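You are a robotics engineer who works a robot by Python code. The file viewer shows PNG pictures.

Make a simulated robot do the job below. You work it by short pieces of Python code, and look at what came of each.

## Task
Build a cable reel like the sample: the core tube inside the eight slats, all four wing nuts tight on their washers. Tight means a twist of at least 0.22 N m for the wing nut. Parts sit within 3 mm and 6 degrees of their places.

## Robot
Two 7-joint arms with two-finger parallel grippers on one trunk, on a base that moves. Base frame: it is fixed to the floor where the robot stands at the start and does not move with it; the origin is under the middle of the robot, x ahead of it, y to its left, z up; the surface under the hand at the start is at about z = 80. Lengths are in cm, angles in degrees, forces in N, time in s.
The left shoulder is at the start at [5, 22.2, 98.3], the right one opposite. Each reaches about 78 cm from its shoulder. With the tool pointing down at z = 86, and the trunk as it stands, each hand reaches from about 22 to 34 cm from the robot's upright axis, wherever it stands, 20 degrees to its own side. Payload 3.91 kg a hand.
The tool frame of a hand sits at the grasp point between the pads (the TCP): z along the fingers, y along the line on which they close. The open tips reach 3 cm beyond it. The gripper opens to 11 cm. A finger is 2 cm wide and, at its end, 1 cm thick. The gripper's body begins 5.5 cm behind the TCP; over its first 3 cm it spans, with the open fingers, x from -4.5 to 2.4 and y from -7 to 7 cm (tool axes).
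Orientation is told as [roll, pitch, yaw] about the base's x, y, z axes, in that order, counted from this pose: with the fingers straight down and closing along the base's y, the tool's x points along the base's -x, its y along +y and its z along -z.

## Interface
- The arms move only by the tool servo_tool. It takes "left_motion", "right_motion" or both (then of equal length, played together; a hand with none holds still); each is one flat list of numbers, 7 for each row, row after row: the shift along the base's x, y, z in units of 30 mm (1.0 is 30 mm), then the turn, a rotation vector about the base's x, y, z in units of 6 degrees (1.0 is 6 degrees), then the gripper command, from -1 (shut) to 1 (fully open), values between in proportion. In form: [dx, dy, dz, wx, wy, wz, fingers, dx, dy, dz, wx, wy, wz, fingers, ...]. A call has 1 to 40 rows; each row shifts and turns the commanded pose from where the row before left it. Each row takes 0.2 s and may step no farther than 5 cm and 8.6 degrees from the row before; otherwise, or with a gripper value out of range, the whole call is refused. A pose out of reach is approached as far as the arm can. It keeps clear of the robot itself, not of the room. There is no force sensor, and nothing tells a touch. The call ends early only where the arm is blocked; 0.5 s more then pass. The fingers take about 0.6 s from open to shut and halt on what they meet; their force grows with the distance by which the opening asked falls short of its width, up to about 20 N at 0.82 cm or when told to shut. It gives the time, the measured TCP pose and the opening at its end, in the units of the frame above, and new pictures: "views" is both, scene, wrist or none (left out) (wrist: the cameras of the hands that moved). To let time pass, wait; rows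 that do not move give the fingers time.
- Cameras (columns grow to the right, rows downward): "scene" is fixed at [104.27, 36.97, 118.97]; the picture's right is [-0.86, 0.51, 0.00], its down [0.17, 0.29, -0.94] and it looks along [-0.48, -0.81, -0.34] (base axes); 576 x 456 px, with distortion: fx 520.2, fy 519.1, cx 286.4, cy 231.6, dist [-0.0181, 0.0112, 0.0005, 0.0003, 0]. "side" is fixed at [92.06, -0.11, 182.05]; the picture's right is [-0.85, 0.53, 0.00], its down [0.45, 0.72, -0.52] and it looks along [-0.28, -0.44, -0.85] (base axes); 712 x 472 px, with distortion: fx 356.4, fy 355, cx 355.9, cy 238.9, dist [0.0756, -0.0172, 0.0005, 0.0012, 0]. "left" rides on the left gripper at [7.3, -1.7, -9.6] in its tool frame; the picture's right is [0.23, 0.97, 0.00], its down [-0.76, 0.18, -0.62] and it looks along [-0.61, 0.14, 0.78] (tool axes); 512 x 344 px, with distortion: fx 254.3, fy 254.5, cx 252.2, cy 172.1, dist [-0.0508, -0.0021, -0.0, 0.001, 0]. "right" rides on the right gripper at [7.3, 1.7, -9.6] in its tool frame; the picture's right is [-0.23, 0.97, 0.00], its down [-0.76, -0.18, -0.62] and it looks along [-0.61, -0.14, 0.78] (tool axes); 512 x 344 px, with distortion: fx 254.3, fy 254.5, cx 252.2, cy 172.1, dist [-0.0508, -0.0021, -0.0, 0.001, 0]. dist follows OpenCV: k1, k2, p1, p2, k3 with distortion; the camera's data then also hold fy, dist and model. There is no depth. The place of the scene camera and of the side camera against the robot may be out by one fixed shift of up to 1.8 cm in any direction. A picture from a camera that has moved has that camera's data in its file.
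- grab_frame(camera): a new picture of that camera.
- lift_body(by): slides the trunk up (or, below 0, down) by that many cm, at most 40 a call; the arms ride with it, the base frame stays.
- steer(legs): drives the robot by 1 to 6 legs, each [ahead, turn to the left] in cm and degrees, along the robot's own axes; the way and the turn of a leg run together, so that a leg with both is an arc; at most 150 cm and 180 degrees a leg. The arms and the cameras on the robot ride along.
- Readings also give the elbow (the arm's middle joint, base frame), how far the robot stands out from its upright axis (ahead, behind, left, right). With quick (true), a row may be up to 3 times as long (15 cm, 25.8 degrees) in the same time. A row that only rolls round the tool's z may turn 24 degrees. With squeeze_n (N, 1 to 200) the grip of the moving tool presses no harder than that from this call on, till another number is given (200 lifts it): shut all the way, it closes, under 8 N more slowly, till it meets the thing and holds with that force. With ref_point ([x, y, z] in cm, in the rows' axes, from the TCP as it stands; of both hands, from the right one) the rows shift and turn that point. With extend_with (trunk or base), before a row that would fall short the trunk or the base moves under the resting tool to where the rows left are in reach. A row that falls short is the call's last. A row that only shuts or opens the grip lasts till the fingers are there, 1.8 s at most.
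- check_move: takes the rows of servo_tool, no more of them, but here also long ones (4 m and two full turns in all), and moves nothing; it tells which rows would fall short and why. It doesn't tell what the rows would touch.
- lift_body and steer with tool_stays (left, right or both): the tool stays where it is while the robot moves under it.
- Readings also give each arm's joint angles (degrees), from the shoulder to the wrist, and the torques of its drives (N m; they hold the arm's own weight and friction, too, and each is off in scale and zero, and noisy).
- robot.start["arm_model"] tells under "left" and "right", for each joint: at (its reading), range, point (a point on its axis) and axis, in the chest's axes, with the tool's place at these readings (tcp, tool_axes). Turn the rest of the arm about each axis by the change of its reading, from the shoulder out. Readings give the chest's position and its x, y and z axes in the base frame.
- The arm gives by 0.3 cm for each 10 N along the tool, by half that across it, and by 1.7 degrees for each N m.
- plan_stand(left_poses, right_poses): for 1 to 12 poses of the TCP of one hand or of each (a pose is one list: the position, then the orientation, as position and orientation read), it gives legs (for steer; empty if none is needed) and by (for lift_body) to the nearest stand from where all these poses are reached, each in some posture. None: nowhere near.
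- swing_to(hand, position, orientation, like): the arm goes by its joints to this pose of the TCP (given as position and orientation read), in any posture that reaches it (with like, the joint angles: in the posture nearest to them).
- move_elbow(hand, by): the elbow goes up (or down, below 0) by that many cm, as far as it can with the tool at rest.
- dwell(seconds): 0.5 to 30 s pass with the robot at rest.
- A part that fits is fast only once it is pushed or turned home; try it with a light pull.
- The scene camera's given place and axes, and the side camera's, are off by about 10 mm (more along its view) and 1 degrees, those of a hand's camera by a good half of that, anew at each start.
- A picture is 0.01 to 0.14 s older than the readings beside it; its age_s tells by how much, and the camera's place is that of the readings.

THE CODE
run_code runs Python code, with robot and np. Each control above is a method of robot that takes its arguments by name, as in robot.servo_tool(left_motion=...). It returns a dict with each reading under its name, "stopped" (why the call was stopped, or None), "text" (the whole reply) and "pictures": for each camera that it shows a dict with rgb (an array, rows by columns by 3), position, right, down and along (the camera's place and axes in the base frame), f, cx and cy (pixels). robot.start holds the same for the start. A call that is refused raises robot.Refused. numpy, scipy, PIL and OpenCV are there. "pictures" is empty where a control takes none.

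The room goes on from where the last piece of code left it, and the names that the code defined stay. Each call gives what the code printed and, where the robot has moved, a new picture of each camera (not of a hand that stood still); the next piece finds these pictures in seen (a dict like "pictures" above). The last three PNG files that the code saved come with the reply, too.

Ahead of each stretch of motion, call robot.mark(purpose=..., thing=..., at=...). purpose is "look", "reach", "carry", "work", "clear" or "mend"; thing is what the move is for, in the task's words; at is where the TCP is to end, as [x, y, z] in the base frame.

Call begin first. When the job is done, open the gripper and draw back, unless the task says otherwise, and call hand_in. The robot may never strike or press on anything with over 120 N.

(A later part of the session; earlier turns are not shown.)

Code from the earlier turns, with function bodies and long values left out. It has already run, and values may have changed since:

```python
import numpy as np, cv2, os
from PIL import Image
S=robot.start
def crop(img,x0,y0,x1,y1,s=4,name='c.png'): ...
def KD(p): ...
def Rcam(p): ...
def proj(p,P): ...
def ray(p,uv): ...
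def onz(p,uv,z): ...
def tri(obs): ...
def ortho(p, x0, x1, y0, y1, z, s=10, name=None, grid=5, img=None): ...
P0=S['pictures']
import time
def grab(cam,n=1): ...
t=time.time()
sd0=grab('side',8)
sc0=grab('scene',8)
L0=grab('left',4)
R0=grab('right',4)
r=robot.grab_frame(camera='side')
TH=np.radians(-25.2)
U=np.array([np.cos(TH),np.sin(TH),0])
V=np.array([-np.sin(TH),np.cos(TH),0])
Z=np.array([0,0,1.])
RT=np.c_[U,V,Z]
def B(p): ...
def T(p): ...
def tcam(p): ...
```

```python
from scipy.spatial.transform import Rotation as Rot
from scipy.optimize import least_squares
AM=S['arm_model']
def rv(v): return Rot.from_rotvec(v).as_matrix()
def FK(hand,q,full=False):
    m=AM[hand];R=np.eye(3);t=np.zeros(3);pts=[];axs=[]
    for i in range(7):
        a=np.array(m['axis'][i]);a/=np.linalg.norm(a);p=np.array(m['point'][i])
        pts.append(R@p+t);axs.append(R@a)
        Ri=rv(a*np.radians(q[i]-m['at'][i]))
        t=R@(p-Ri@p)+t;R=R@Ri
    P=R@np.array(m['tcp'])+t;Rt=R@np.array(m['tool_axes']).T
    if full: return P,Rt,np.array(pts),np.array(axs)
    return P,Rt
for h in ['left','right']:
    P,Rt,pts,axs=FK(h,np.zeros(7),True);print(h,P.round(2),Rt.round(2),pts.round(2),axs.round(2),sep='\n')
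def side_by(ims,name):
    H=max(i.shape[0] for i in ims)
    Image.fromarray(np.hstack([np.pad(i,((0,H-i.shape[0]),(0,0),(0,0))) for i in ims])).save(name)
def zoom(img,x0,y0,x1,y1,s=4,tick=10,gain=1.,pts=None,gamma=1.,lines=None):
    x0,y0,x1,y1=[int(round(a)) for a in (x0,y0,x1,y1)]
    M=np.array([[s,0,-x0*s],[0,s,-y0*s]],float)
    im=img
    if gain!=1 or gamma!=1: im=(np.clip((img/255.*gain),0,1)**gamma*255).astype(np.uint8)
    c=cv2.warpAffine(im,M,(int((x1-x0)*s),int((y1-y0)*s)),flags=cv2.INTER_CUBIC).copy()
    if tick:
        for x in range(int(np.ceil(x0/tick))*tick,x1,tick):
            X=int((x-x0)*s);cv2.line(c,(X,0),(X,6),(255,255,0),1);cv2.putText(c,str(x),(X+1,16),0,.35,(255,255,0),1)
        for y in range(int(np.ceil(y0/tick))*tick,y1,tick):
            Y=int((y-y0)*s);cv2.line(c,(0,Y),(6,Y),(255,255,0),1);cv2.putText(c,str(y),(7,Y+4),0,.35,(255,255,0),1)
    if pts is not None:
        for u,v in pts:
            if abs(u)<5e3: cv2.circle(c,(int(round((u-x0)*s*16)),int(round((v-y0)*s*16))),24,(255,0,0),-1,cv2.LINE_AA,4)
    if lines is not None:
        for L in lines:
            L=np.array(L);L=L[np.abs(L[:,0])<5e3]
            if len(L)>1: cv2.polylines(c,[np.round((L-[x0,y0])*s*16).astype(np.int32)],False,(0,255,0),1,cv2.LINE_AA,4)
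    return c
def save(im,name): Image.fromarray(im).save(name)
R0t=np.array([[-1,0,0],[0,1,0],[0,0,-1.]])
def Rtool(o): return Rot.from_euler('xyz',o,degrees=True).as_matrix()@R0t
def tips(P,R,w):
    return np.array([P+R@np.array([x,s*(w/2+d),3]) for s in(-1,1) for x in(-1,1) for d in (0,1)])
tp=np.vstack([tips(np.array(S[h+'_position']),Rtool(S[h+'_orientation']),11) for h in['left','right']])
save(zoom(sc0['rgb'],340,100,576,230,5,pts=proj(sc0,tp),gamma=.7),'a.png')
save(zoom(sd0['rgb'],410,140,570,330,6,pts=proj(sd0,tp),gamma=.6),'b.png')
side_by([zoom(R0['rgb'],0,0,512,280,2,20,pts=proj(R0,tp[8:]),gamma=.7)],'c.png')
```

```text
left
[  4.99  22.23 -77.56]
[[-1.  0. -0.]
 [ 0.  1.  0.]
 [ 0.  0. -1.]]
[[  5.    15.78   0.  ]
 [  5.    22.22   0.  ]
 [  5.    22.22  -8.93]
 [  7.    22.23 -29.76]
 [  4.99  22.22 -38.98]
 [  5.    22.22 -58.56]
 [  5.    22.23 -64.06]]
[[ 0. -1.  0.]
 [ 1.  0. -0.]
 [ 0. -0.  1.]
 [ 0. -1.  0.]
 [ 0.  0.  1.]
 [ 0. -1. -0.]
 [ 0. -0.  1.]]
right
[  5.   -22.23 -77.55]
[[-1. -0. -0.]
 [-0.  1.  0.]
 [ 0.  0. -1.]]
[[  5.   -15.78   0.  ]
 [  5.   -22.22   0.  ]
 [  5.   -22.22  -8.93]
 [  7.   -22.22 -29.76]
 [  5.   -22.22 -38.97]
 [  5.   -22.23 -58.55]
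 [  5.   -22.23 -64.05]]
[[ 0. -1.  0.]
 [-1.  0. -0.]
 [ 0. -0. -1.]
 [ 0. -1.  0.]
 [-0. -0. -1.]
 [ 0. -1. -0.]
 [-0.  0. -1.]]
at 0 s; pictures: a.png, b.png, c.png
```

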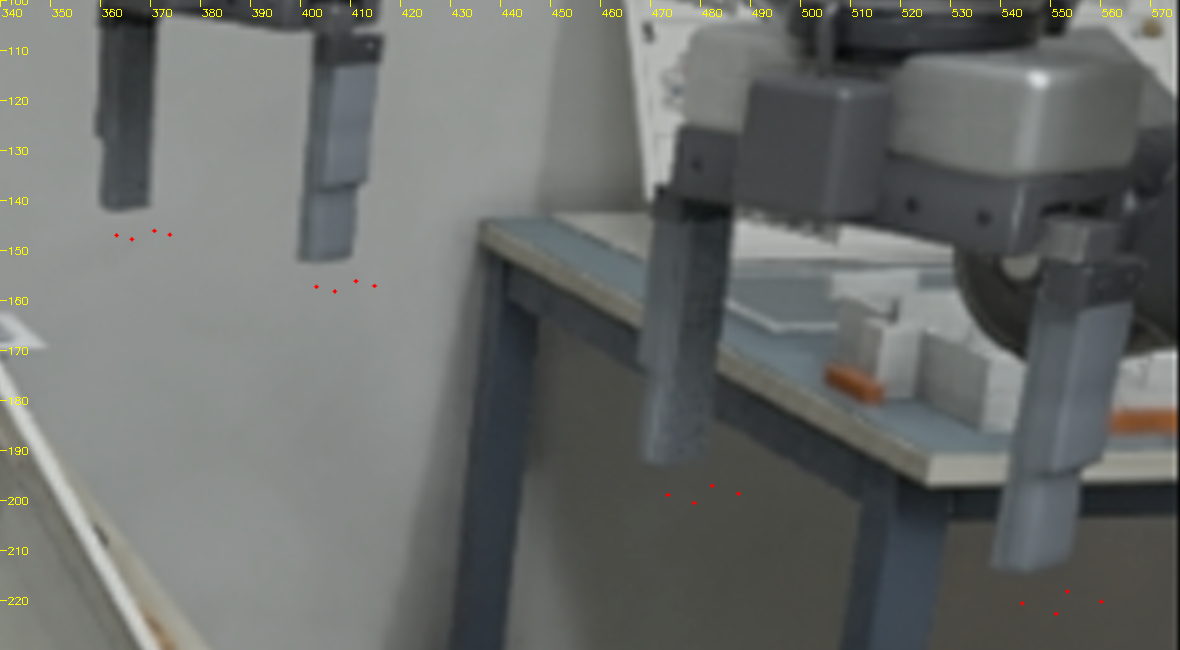

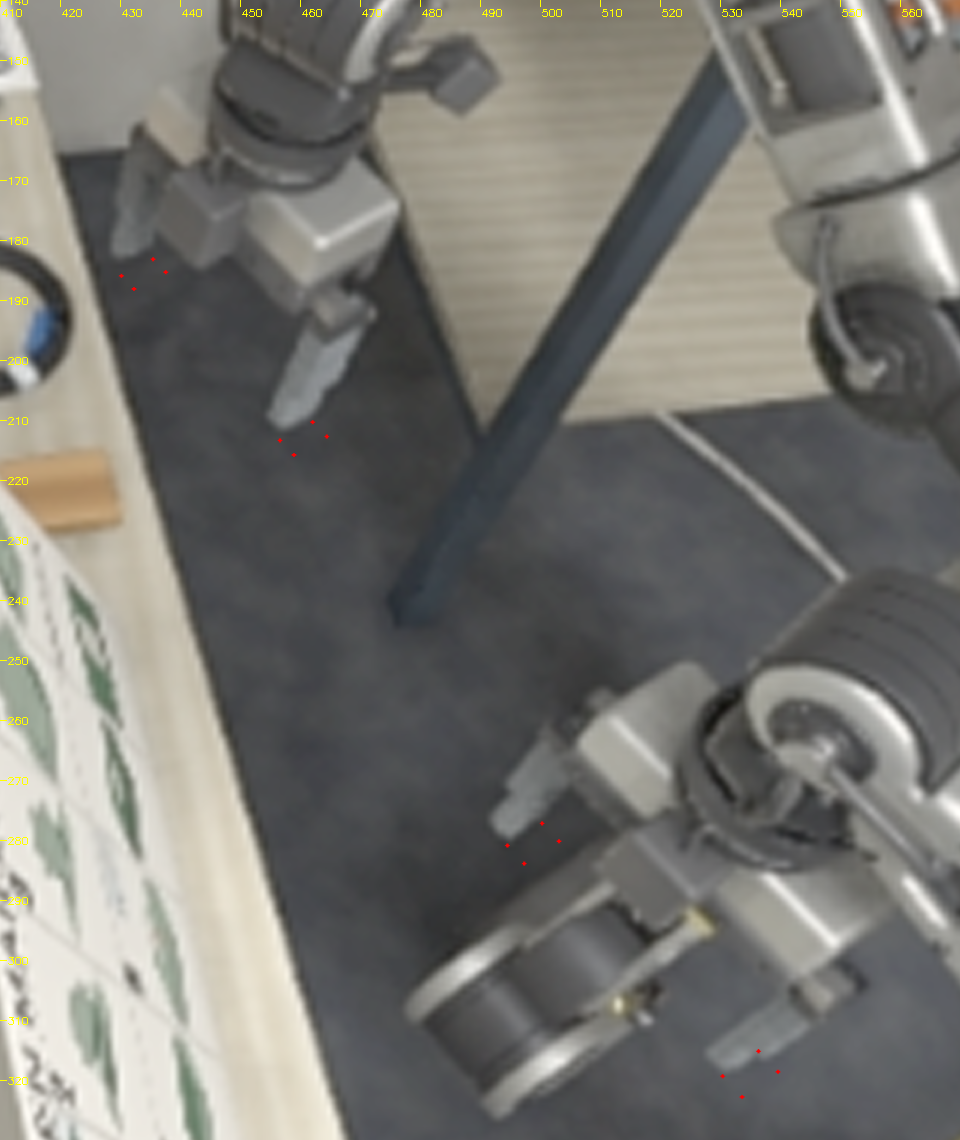

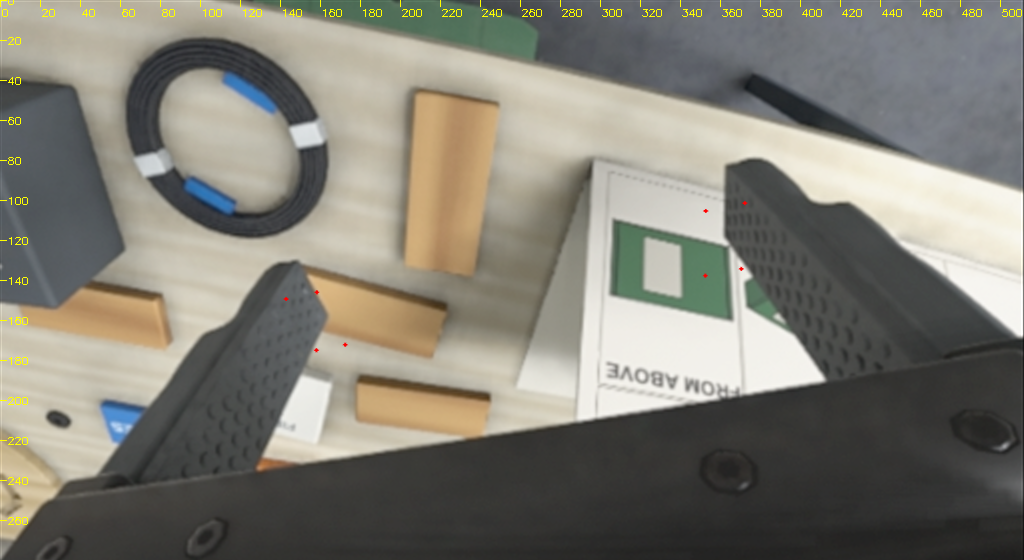

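```python
save(zoom(sd0['rgb'],245,90,435,260,7),'a.png')
save(zoom(sd0['rgb'],240,250,500,445,5.5),'b.png')
save(zoom(sc0['rgb'],20,100,520,440,3,20),'c.png')
```

```text
at 0 s; pictures: a.png, b.png, c.png
```

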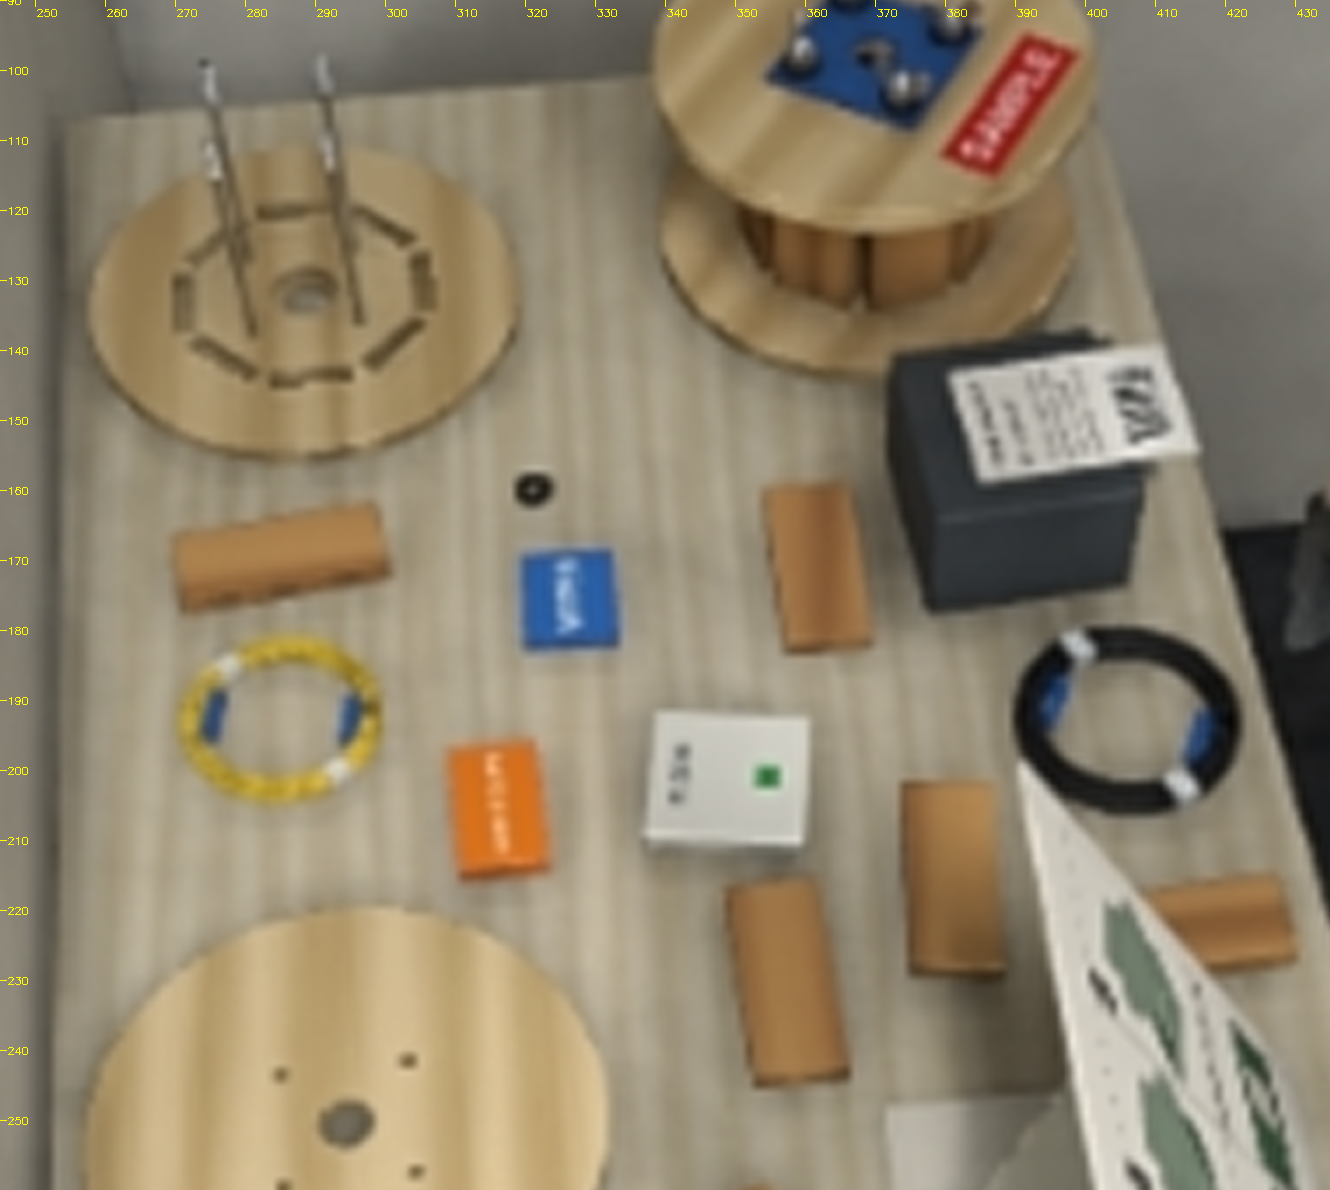

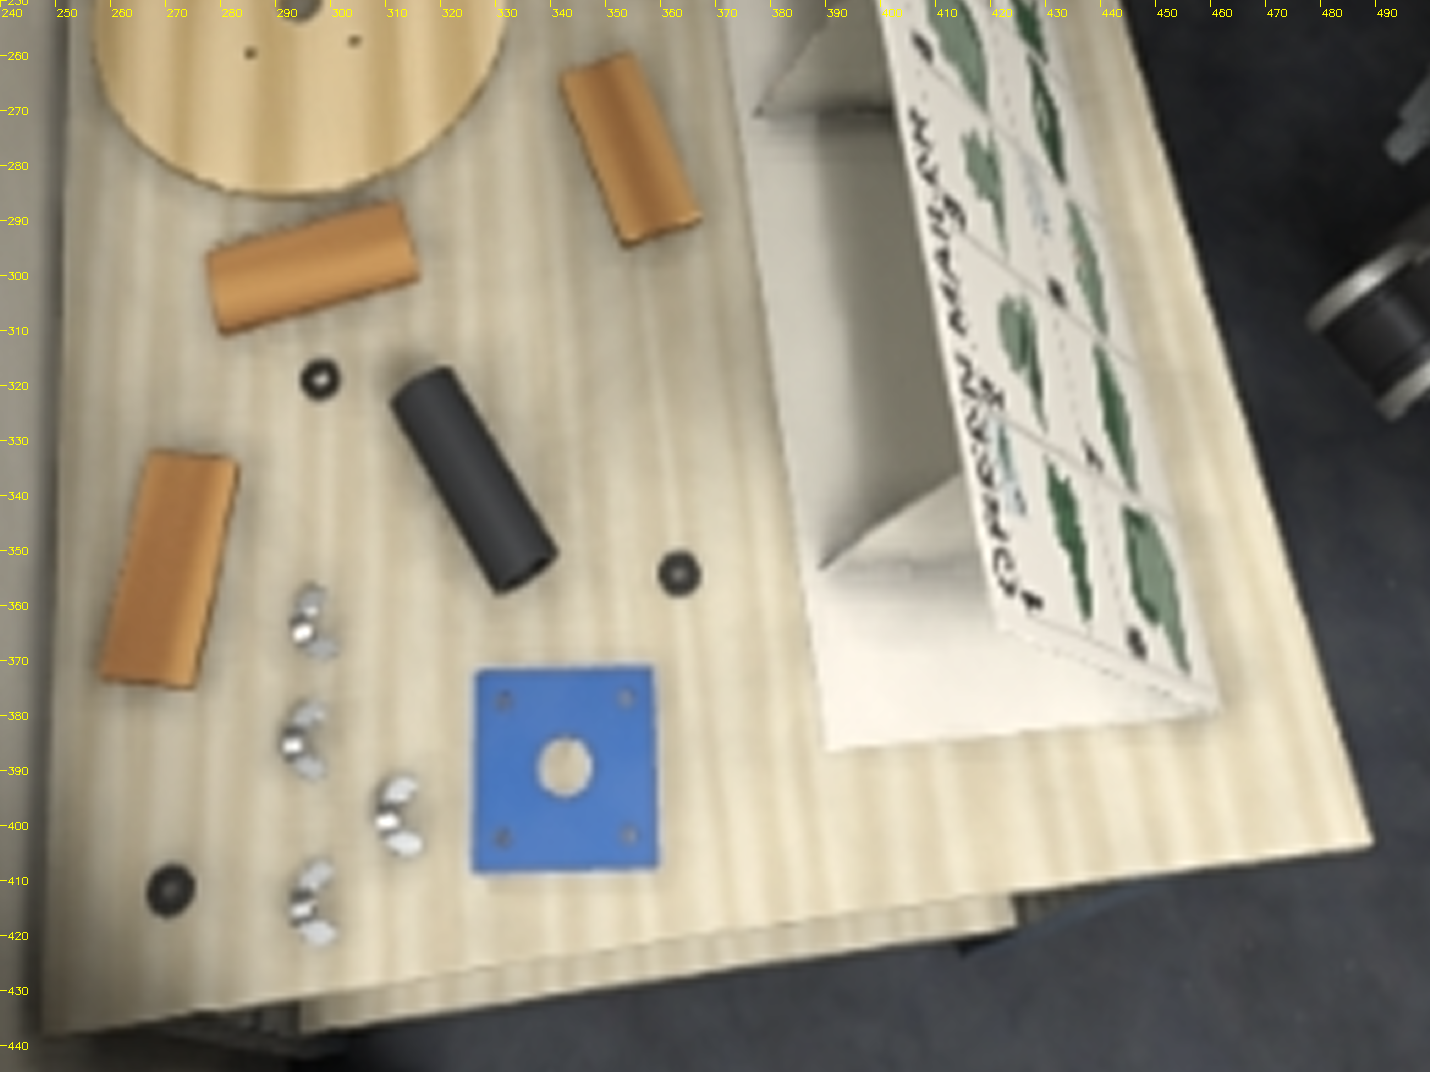

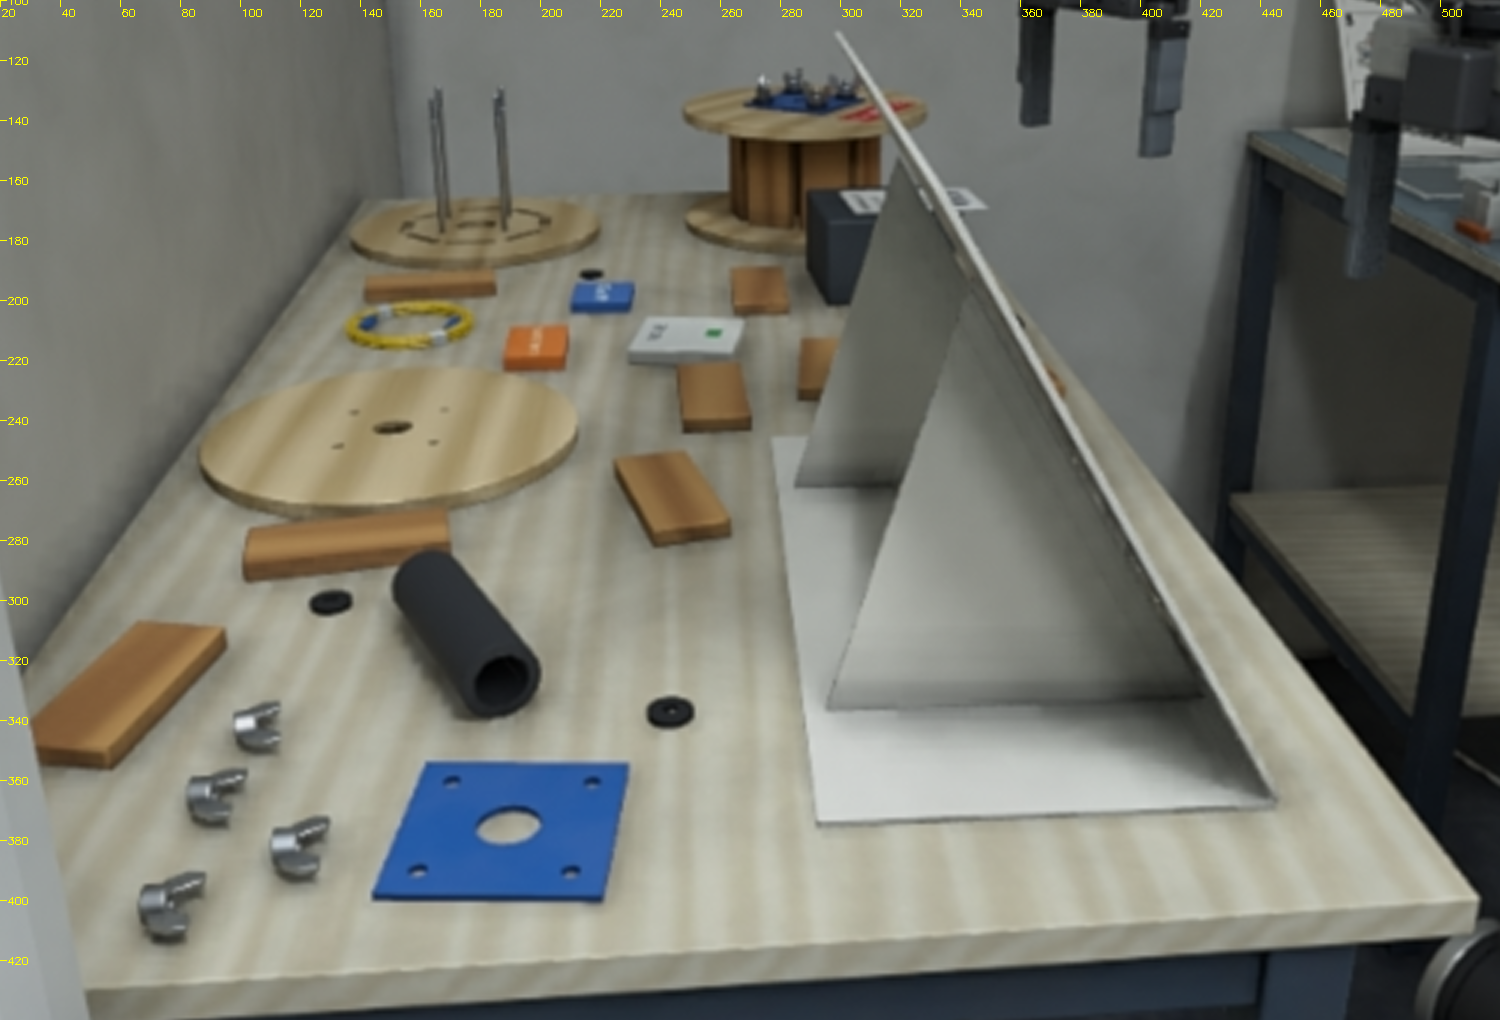

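```python
def adj(p,x):
    # x: 3 shift (camera axes), 3 rot (deg, camera axes)
    R=Rcam(p);q=dict(p);q['position']=np.array(p['position'])+x[:3]@R
    R2=rv(np.radians(x[3:6])).T@R
    q['right'],q['down'],q['along']=R2;return q
cams0={'sd':sd0,'sc':sc0,'R':R0,'L':L0}
pts={
'tFL':dict(sd=(489.5,403.6),sc=(513.3,398.7),L=(331,196)),
'tBR':dict(sd=(254.3,106.6),sc=(141,166.5)),
'sgT':dict(sd=(390.6,198.3),sc=(299.3,110.5)),
'sgBL':dict(sd=(390.2,386.4),sc=(292.3,374)),
'sgBR':dict(sd=(371.6,248),sc=(277.2,245.3),R=(258,193)),
'sgFL':dict(sd=(461.8,379),sc=(445.3,366)),
'p1':dict(sd=(331.6,377.3),sc=(170.6,360.3)),'p2':dict(sd=(353.9,376.8),sc=(217.5,360.4)),
'p3':dict(sd=(331.3,402.2),sc=(159.3,390)),'p4':dict(sd=(354.3,401.6),sc=(210.2,390.3)),
'W2':dict(sd=(363.5,354.2),sc=(243.4,337)),'W3':dict(sd=(298.2,319),sc=(130.3,300.3)),
'W1':dict(sd=(321.2,159.8),sc=(217.2,191.2),R=(29,209.5)),
'f1':dict(sd=(285.1,243.5),sc=(138.2,237.3)),'f2':dict(sd=(303.2,241.4),sc=(168.4,236.6)),
'f3':dict(sd=(285.5,259.5),sc=(132.8,248.4)),'f4':dict(sd=(304.5,257.4),sc=(164.6,247.4)),
'grn':dict(sd=(354.5,200.9),sc=(257.8,210.8)),
'r1':dict(sd=(274.2,99),sc=(166,129.3)),'r2':dict(sd=(291,98),sc=(186.8,129.3)),
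'S1a':dict(sd=(427.3,215.2),R=(208,44.5)),'S1b':dict(sd=(430,226.5),R=(249.5,51)),
'c1':dict(sd=(398.8,182),R=(76,81.5)),'c2':dict(sd=(413.8,202.3),R=(154,67)),
'S3a':dict(sd=(361,215.2),sc=(266.3,220.6),R=(178.5,193)),'S3b':dict(sd=(366,243),sc=(270.2,239),R=(245,200)),
'b2':dict(sd=(487,47),sc=(436,144)),
}
PR=np.array(S['right_position']);PL=np.array(S['left_position'])
def tipc(P,s,zt): return P+R0t@np.array([0,s*6,zt])
tipobs=[('sc',PR,-1,(-3.7,-5.5)),('sc',PR,1,(-4,-5.9)),('sc',PL,-1,(-5.6,-7.5)),('sc',PL,1,(-5.8,-8.2)),
('sd',PR,-1,(-1.9,-5)),('sd',PR,1,(-2.2,-4.5)),('sd',PL,-1,(-2.8,-3.8)),('sd',PL,1,(-2.6,-4.5))]
tipobs=[(c,P,s,proj(cams0[c],tipc(P,s,3))[0]+o) for c,P,s,o in tipobs]
padobs=[('R',PR,(1,-5.5),(149,131)),('R',PR,(-1,-5.5),(163.5,158)),('R',PR,(1,5.5),(362,83)),('R',PR,(-1,5.5),(362,118.5)),
('L',PL,(1,-5.5),(151,112)),('L',PL,(-1,-5.5),(152,148)),('L',PL,(1,5.5),(353,155)),('L',PL,(-1,5.5),(338,181))]
names=list(pts);X0=np.array([tri([(cams0[c],uv) for c,uv in pts[n].items()])[0] for n in names])
ck=list(cams0)
zrel={'tFL':0,'tBR':0,'W1':.25,'W2':.25,'W3':.25,'p1':.3,'p2':.3,'p3':.3,'p4':.3,'sgBL':.2,'sgBR':.2}
def res(x):
    cs={c:adj(cams0[c],x[6*i:6*i+6]) for i,c in enumerate(ck)};zt,z0=x[24:26];X=x[26:].reshape(-1,3);r=[]
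    for i,c in enumerate(ck):
        sg=np.array([1,1,1.5,.8,.8,.8]) if c in('sd','sc') else np.array([.4,.4,.7,.5,.5,.5])
        r+=list(x[6*i:6*i+6]/sg)
    r+=[(zt-3)/.3,(z0-80)/.5]
    for n,Xn in zip(names,X):
        for c,uv in pts[n].items(): r+=list((proj(cs[c],Xn)[0]-uv)/(.5 if c in('sd','sc') else 1))
        if n in zrel: r.append((Xn[2]-z0-zrel[n])/.1)
    for c,P,s,uv in tipobs: r+=list((proj(cs[c],tipc(P,s,zt))[0]-uv)/1)
    for c,P,(a,b),uv in padobs: r+=list((proj(cs[c],P+R0t@np.array([a,b,zt]))[0]-uv)/2.5)
    return np.array(r)
sol=least_squares(res,np.r_[np.zeros(24),3,80,X0.ravel()],loss='soft_l1')
x=sol.x;print(sol.cost,x[:24].reshape(4,6).round(2),x[24:26])
cs={c:adj(cams0[c],x[6*i:6*i+6]) for i,c in enumerate(ck)};XB=dict(zip(names,x[26:].reshape(-1,3)))
for n in names: print(n,XB[n].round(2),T(XB[n]).round(2),[np.round(proj(cs[c],XB[n])[0]-uv,1).tolist() for c,uv in pts[n].items()])
print(res(x)[-32:].round(1))
CX={c:x[6*i:6*i+6] for i,c in enumerate(ck)}
```

```text
14.486825900473546 [[ 0.38 -0.17  0.58 -0.79  0.24 -0.05]
 [ 1.4   0.59  0.24 -0.27 -0.28 -0.08]
 [ 0.16  0.86  1.16  0.11 -0.55 -0.1 ]
 [-0.21 -0.89  0.21 -0.49  0.09  0.12]] [ 2.82937196 80.06927452]
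tFL [56.27  8.62 80.04] [47.25 31.76 80.04] [[0.2, -0.3], [-0.0, 0.1], [0.2, 1.0]]
tBR [  60.72 -127.85   80.07] [109.38 -89.83  80.07] [[-0.2, 0.1], [0.2, -0.0]]
sgT [ 53.07 -43.46 106.41] [ 66.52 -16.72 106.41] [[0.1, -0.0], [-0.1, 0.0]]
sgBL [75.67 -7.86 80.26] [71.82 25.11 80.26] [[-0.2, 0.1], [0.1, -0.0]]
sgBR [ 56.77 -45.22  80.33] [ 70.62 -16.75  80.33] [[-0.4, 0.0], [0.2, 0.2], [-0.2, -0.1]]
sgFL [58.64  0.54 80.45] [52.83 25.45 80.45] [[-0.4, 0.0], [0.2, -0.0]]
p1 [ 87.56 -17.93  80.36] [86.86 21.06 80.36] [[-0.1, 0.0], [0.0, -0.0]]
p2 [ 82.46 -14.89  80.38] [80.95 21.64 80.38] [[-0.0, -0.1], [0.0, 0.1]]
p3 [ 90.61 -12.84  80.36] [87.45 26.96 80.36] [[-0.1, 0.1], [0.0, -0.0]]
p4 [85.55 -9.81 80.37] [81.58 27.54 80.37] [[-0.1, 0.0], [0.0, -0.0]]
W2 [ 77.16 -18.37  80.3 ] [77.64 16.23 80.3 ] [[-0.1, 0.1], [0.0, -0.1]]
W3 [ 87.75 -36.78  80.32] [95.06  4.08 80.32] [[0.1, -0.0], [-0.0, -0.0]]
W1 [ 51.58 -87.31  80.33] [ 83.84 -57.04  80.33] [[0.1, -0.0], [-0.1, 0.2], [-0.1, 0.1]]
f1 [ 79.79 -61.03  81.29] [ 98.18 -21.25  81.29] [[-0.0, 0.0], [0.0, -0.0]]
f2 [ 74.38 -58.67  81.18] [ 92.28 -21.41  81.18] [[0.2, -0.1], [-0.1, 0.0]]
f3 [ 82.27 -55.72  81.27] [ 98.17 -15.38  81.27] [[0.0, -0.0], [-0.0, 0.0]]
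f4 [ 76.88 -53.21  81.25] [ 92.22 -15.41  81.25] [[-0.0, 0.0], [0.0, -0.0]]
grn [ 51.67 -63.47  81.56] [ 73.78 -35.43  81.56] [[0.1, -0.0], [-0.1, 0.0]]
r1 [  57.05 -110.19   94.15] [ 98.54 -75.41  94.15] [[-0.1, 0.0], [0.0, -0.0]]
r2 [  51.63 -107.66   94.05] [ 92.55 -75.44  94.05] [[-0.3, 0.1], [0.2, -0.0]]
S1a [ 33.69 -45.54  80.93] [ 49.87 -26.86  80.93] [[-0.0, -0.0], [0.0, -0.0]]
S1b [ 35.5  -41.42  80.55] [ 49.76 -22.36  80.55] [[0.4, 0.2], [-0.5, 0.3]]
c1 [ 33.52 -62.35  81.1 ] [ 56.87 -42.15  81.1 ] [[0.1, 0.2], [-0.3, 0.1]]
c2 [ 34.4  -52.26  81.14] [ 53.37 -32.64  81.14] [[-0.0, -0.0], [0.0, -0.0]]
S3a [ 52.9  -57.23  81.32] [ 72.23 -29.26  81.32] [[0.3, 0.1], [-0.4, -0.2], [0.1, -0.9]]
S3b [ 57.22 -47.41  81.04] [ 71.97 -18.53  81.04] [[0.4, -0.4], [-0.2, 0.1], [0.3, 0.1]]
b2 [ -48.57 -106.82   80.36] [   1.53 -117.33   80.36] [[-0.1, -0.0], [0.1, -0.0]]
[-0.  -0.8 -0.2 -0.7  0.2  0.3 -0.2  0.5 -0.2 -0.   0.1 -0.2  0.4 -0.6
 -0.1  0.2  0.1 -0.5  0.7  0.6  0.2 -0.2 -0.1  0.6  0.1  0.5 -0.1 -0.8
 -0.2 -0.5 -0.2 -0.4]
at 0 s; pictures: none, as the robot has not moved
```

```python
sd,sc=cs['sd'],cs['sc']
print('front edge',onz(sd,[(489.5,403.6),(444.5,250),(419.5,164),(404,110)],80.07))
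e=onz(sd,[(489.5,403.6),(444.5,250),(419.5,164),(404,110)],80.07);print(np.degrees(np.arctan(np.polyfit(e[:,1],e[:,0],1)[0])))
e=onz(sd,[(489.5,403.6),(248,438)],80.07);print(np.degrees(np.arctan2(*(e[1]-e[0])[[1,0]])),T(e))
print('bench2',T(onz(sc,[(526,191),(436,144),(576,190)],80.2)))
print('leg',T(onz(sd,[(476,243.5)],0)))
print('pillar',T(onz(sd,[(322,452),(318,468)],0)))
print('wall',T(onz(sd,[(425,165.5)],0)))
ortho(tcam(sd),45,112,-30,35,81.2,20,'a.png',5)
ortho(tcam(sd),45,112,-92,-25,81.2,20,'b.png',5)
```

```text
front edge [[ 56.37302769   8.64360378  80.07      ]
 [ 36.99753487 -32.12513575  80.07      ]
 [ 21.24374182 -66.01720417  80.07      ]
 [  8.67180194 -93.26936658  80.07      ]]
25.080346055145498
-25.004860705746733 [[ 47.32757298  31.82343433  80.07      ]
 [108.1935076   32.03073374  80.07      ]]
bench2 [[   1.08460414  -50.60401024   80.2       ]
 [   1.24347436 -118.13751878   80.2       ]
 [ -13.05311394  -50.40903444   80.2       ]]
leg [[ -0.18290828 -56.40160257   0.        ]]
pillar [[96.57015116 36.13318862  0.        ]
 [98.62098716 41.48673936  0.        ]]
wall [[  15.91558051 -119.37883749    0.        ]]
at 0 s; pictures: a.png, b.png
```

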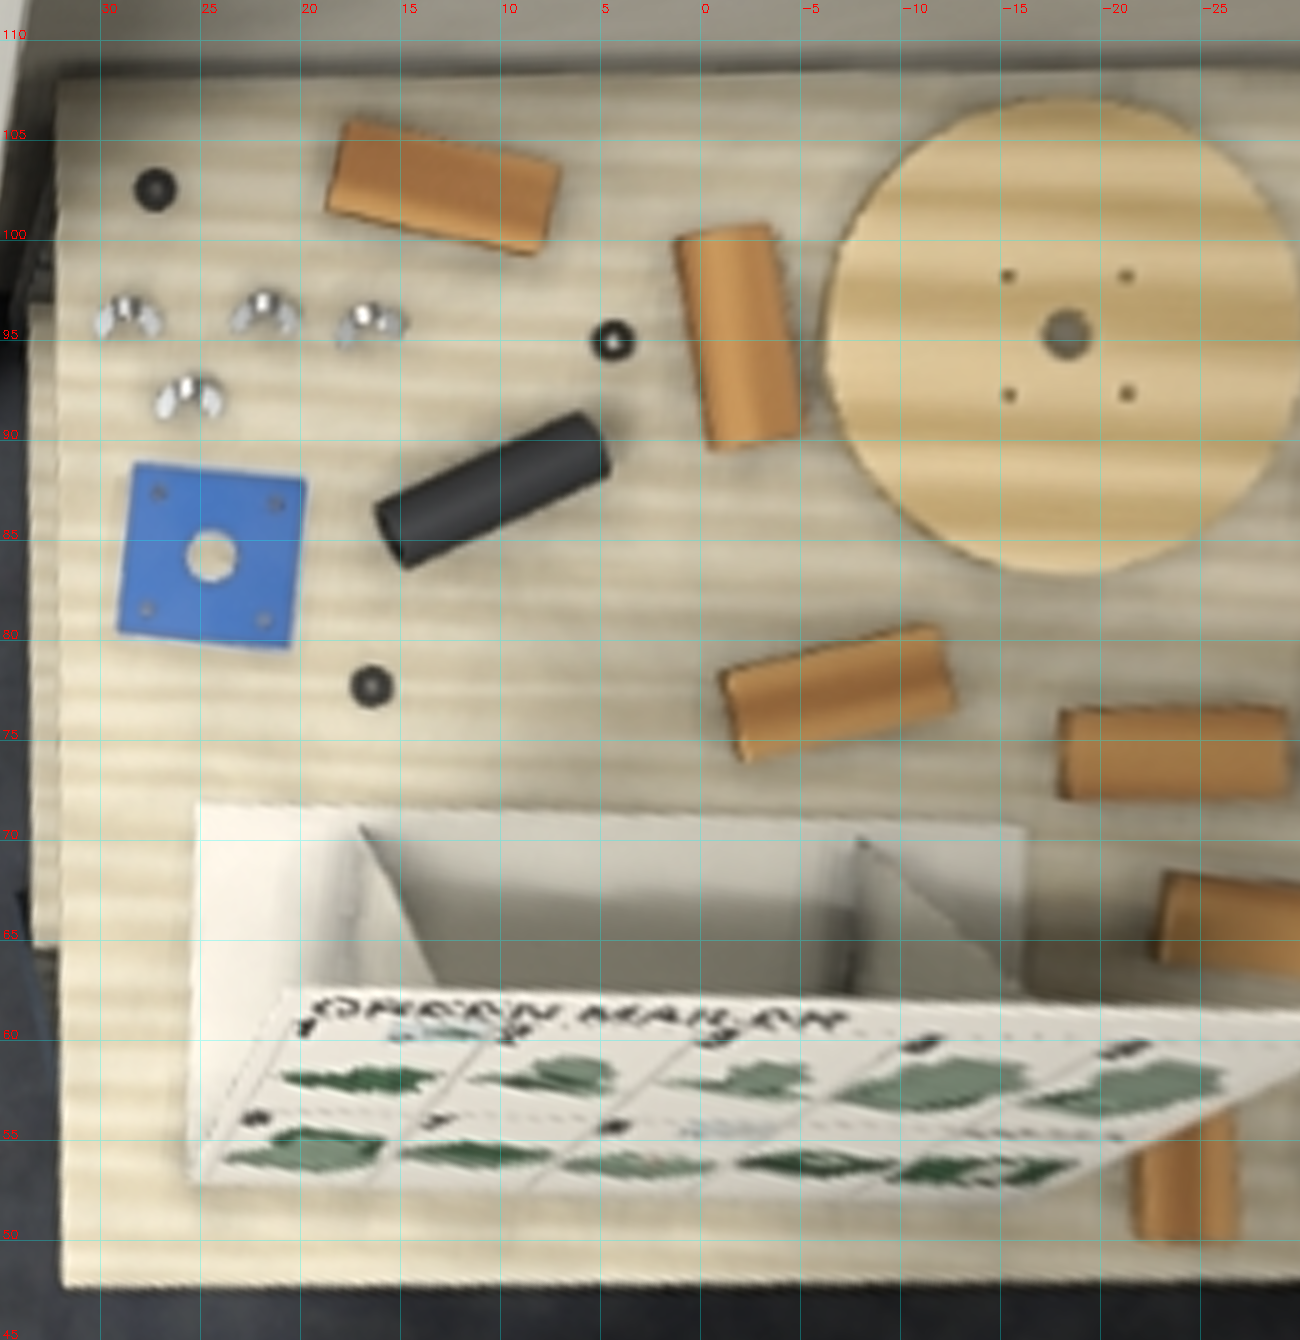

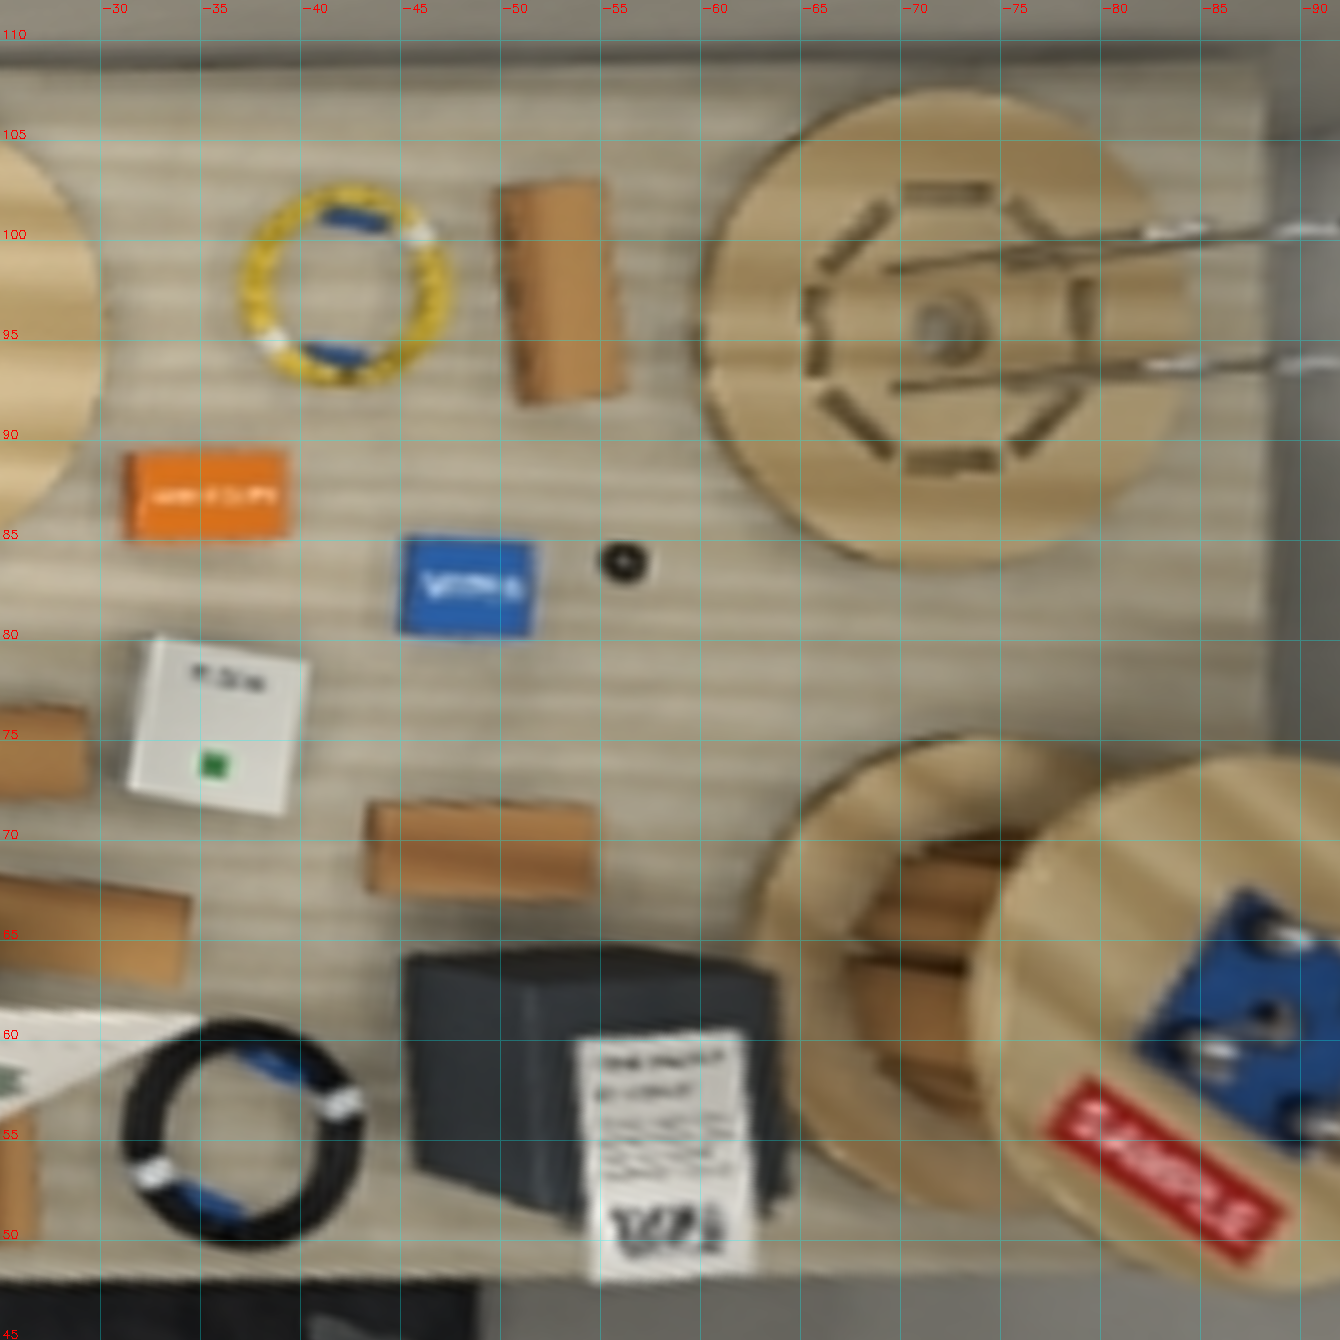

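```python
TH=np.radians(-25.05)
U=np.array([np.cos(TH),np.sin(TH),0]);V=np.array([-np.sin(TH),np.cos(TH),0]);RT=np.c_[U,V,Z]
def Rz(a): return rv(np.array([0,0,np.radians(a)]))
def Rx(a): return rv(np.array([np.radians(a),0,0]))
def Ry(a): return rv(np.array([0,np.radians(a),0]))
def eul(Rb): return Rot.from_matrix(Rb@R0t.T).as_euler('xyz',degrees=True)
def tool(yaw,tilt=0,side=0):
    # table frame; tilt>0: fingers point toward the direction 'yaw' (camera below/behind)
    return Rz(yaw)@Ry(-tilt)@Rx(side)@R0t
def pose6(P,R): return list(np.r_[B(P),eul(RT@R)].round(2))
r=robot.plan_stand(right_poses=[pose6([98.5,-75.4,96],tool(0))]);print(r['text'])
r=robot.plan_stand(left_poses=[pose6([102,10,83],tool(78,30))]);print(r['text'])
r=robot.check_move(left_motion=[5,3,0,0,0,0,1]);print(r['text'],r.keys())
r=robot.check_move(left_motion=[15,3,0,0,0,0,1]);print(r['text'])
print([m for m in dir(robot) if not m.startswith('_')])
```

```text
legs: None
by: None
legs: [[0.0, -18.4], [23.72, 0.0], [0.0, -71.6]]
by: 0.0
every row is in reach dict_keys(['stopped', 'text', 'every row is in reach', 'pictures'])
left hand would fall short: row 1 (row 1: joint 2 at its end (1 is at the shoulder); short by 32.2 cm and 0.0 degrees; no clear posture reaches the last pose from here; it does with the base 30.0 cm ahead and 0.0 to the left and the trunk moved by 15.0; with extend_with the robot looks for a place from which the rows are in reach)
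['Refused', 'start']
at 0 s; pictures: scene, side
```

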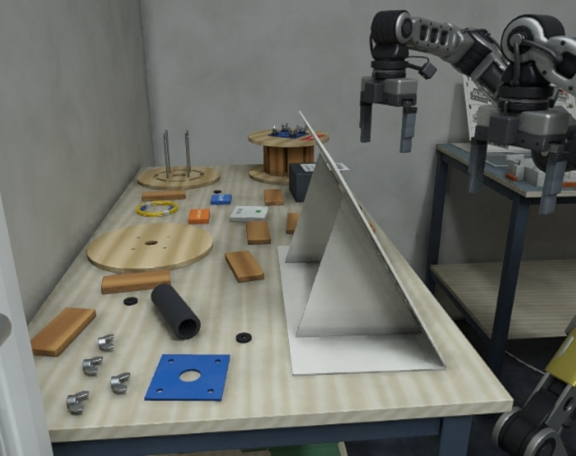

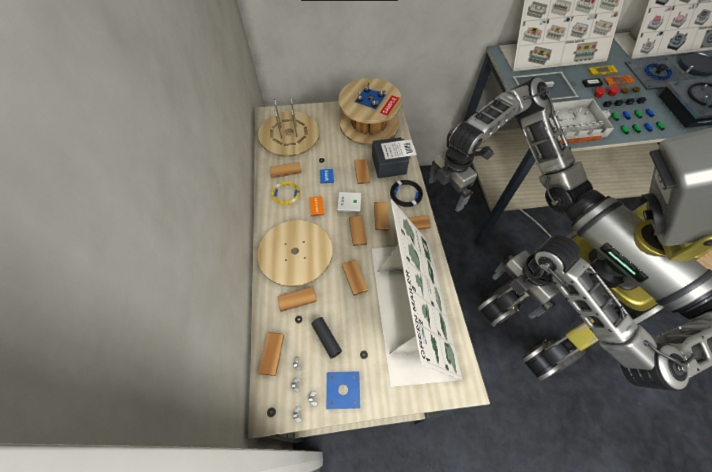

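```python
cur=S
def basepose(r=None):
    x,y,h=(r or cur)['robot x, y, heading'];p=T([x,y,0]);return np.array([p[0],p[1],h-np.degrees(TH)])
def after(legs,bp):
    u,v,h=bp
    for a,t in legs:
        if abs(t)<1e-6: u+=a*np.cos(np.radians(h));v+=a*np.sin(np.radians(h))
        else:
            Rr=a/np.radians(t);u+=Rr*(np.sin(np.radians(h+t))-np.sin(np.radians(h)));v-=Rr*(np.cos(np.radians(h+t))-np.cos(np.radians(h)))
        h+=t
    return np.array([u,v,h])
def ps(**k):
    r=robot.plan_stand(**{a:[pose6(*p) for p in b] for a,b in k.items()})
    if r['legs'] is None: return None
    return after(r['legs'],basepose()).round(1),r['by']
t=time.time()
for u in [70,76,82,88,94,100]:
    print(u,'R',ps(right_poses=[([u,-65,92],tool(0))]),'L',ps(left_poses=[([u,-20,92],tool(0))]),time.time()-t)
for u in [60,68,76,82,88]:
    print(u,'both',ps(left_poses=[([u,0,92],tool(0))],right_poses=[([u,-44,92],tool(0))]),time.time()-t)
```

```text
70 R (array([ 16.1, -17.2,  25. ]), 10.0) L (array([ 19.7,  -7.2, -35. ]), 0.0) 1.210141897201538
76 R (array([ 16.1, -17.2,  25. ]), 10.0) L (array([ 16.1, -17.2, -34.9]), 10.0) 2.4700217247009277
82 R None L (array([ 19.7,  -7.2, -65. ]), 0.0) 3.576383113861084
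88 R None L (array([ 19.7,  -7.2, -65. ]), 10.0) 4.879964351654053
94 R None L (array([ 19.7,  -7.2, -65. ]), 10.0) 6.0103209018707275
100 R None L None 6.995333433151245
60 both (array([19.7, -7.2, 25. ]), 10.0) 7.61011004447937
68 both (array([19.7, -7.2, -4.9]), 10.0) 8.157322645187378
76 both (array([19.7, -7.2, -4.9]), 10.0) 8.746712923049927
82 both None 9.34865140914917
88 both None 9.94661569595337
at 0 s; pictures: scene, side
```

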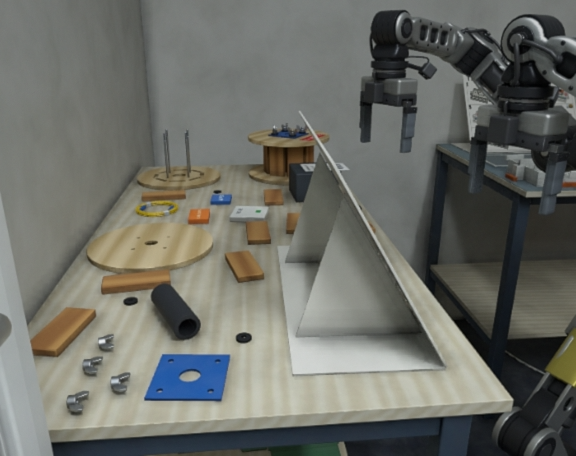

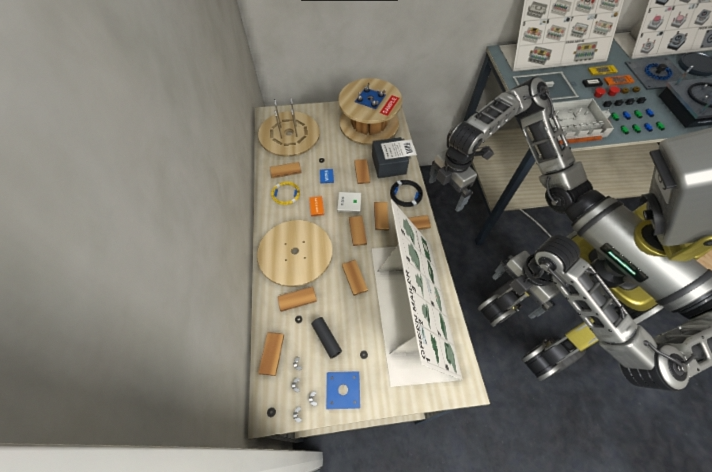

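```python
for v in [80,90,100,110,130,160]:
    print(v,ps(left_poses=[([10,v,110],tool(90))]))
for u in [96,97,98,99]:
    print(u,ps(left_poses=[([u,0,100],tool(0))]))
for u in [100,102,104,108]:
    print(u,ps(left_poses=[([u,3,100],tool(0))]))
```

```text
80 (array([ 7., 20., 25.]), 10.0)
90 (array([ 3.9, 26.8, 25. ]), 10.0)
100 (array([ 7.5, 36.7, 25.1]), 10.0)
110 (array([11.1, 46.7, 25. ]), 10.0)
130 (array([18.3, 66.7, 25.1]), 10.0)
160 (array([12.5, 97. , 25. ]), 10.0)
96 (array([ 23.4,   2.8, -64.9]), 20.0)
97 (array([ 23.4,   2.8, -64.9]), 20.0)
98 (array([ 23.4,   2.8, -64.9]), 20.0)
99 (array([ 23.4,   2.8, -64.9]), 20.0)
100 (array([ 23.4,   2.8, -64.9]), 20.0)
102 None
104 None
108 None
at 0 s; pictures: scene, side
```

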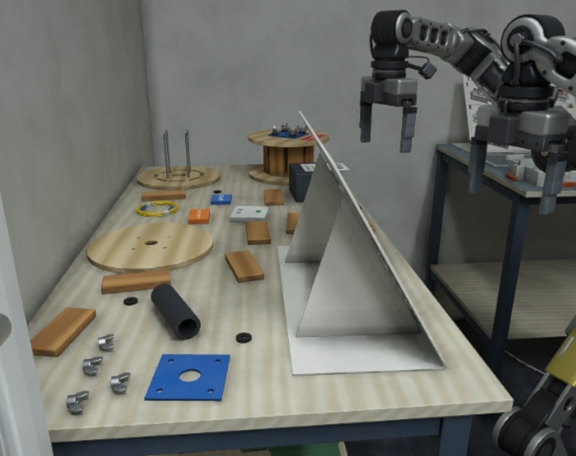

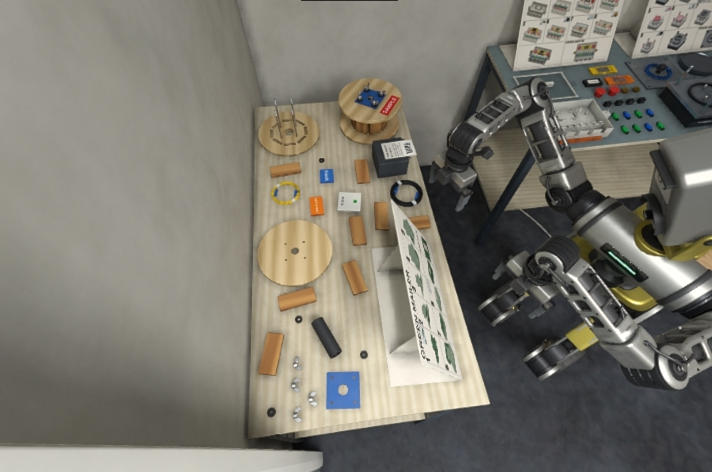

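```python
def probe(u,v,h,d=55):
    Rm=Rz(h)
    l=np.array([u,v,0])+Rm@[5+d,22.2,0];r=np.array([u,v,0])+Rm@[5+d,-22.2,0];l[2]=r[2]=100
    return ps(left_poses=[(l,tool(h))],right_poses=[(r,tool(h))])
out=[]
for bx,by in [(22.5,-7.5),(22.5,-15),(30,0),(30,-7.5),(15,-22.5),(7.5,-30),(15,-30),(22.5,0),(37.5,7.5),(30,7.5),(37.5,15),(45,22.5),(52.5,30),(75,22.5),(82.5,22.5),(75,15),(82.5,30),(90,30),(90,37.5),(97.5,37.5)]:
    u,v,_=T([bx,by,0])
    hs=[-4.95,-34.95] if bx<60 else [-94.95,-64.95]
    print((round(u,1),round(v,1)),[probe(u,v,h) for h in hs])
```

```text
(np.float64(23.6), np.float64(2.7)) [(array([23.4,  2.8, -4.9]), 20.0), (array([ 19.7,  -7.2, -35. ]), 20.0)]
(np.float64(26.7), np.float64(-4.1)) [None, None]
(np.float64(27.2), np.float64(12.7)) [None, (array([ 23.4,   2.8, -35. ]), 20.0)]
(np.float64(30.4), np.float64(5.9)) [None, None]
(np.float64(23.1), np.float64(-14.0)) [None, None]
(np.float64(19.5), np.float64(-24.0)) [None, None]
(np.float64(26.3), np.float64(-20.8)) [None, None]
(np.float64(20.4), np.float64(9.5)) [(array([23.4,  2.8, -4.9]), 20.0), (array([ 19.7,  -7.2, -35. ]), 20.0)]
(np.float64(30.8), np.float64(22.7)) [(array([61.8, 62.2, -5. ]), 20.0), (array([ 23.4,   2.8, -35. ]), 20.0)]
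(np.float64(24.0), np.float64(19.5)) [None, (array([ 23.4,   2.8, -35. ]), 20.0)]
(np.float64(27.6), np.float64(29.5)) [(array([61.8, 62.2, -5. ]), 10.0), (array([ 23.4,   2.8, -35. ]), 20.0)]
(np.float64(31.2), np.float64(39.4)) [(array([61.8, 62.2, 25. ]), 10.0), (array([ 23.4,   2.8, -35. ]), 20.0)]
(np.float64(34.9), np.float64(49.4)) [(array([61.8, 62.2, 25. ]), 10.0), (array([ 61.8,  62.2, -35. ]), 20.0)]
(np.float64(58.4), np.float64(52.1)) [(array([ 20.2,   9.6, -65. ]), 0.0), None]
(np.float64(65.2), np.float64(55.3)) [(array([ 20.2,   9.6, -65. ]), 20.0), None]
(np.float64(61.6), np.float64(45.3)) [(array([ 23.4,   2.8, -64.9]), 0.0), None]
(np.float64(62.0), np.float64(62.1)) [(array([ 17. ,  16.3, -65. ]), 20.0), (array([ 61.8,  62.2, -65. ]), 20.0)]
(np.float64(68.8), np.float64(65.3)) [(array([ 20.2,   9.6, -35. ]), 20.0), (array([ 61.8,  62.2, -65. ]), 20.0)]
(np.float64(65.7), np.float64(72.1)) [(array([ 17. ,  16.3, -35. ]), 20.0), (array([ 61.8,  62.2, -65. ]), 20.0)]
(np.float64(72.5), np.float64(75.3)) [(array([ 61.8,  62.2, -65. ]), 20.0), (array([ 61.8,  62.2, -65. ]), 20.0)]
at 0 s; pictures: scene, side
```

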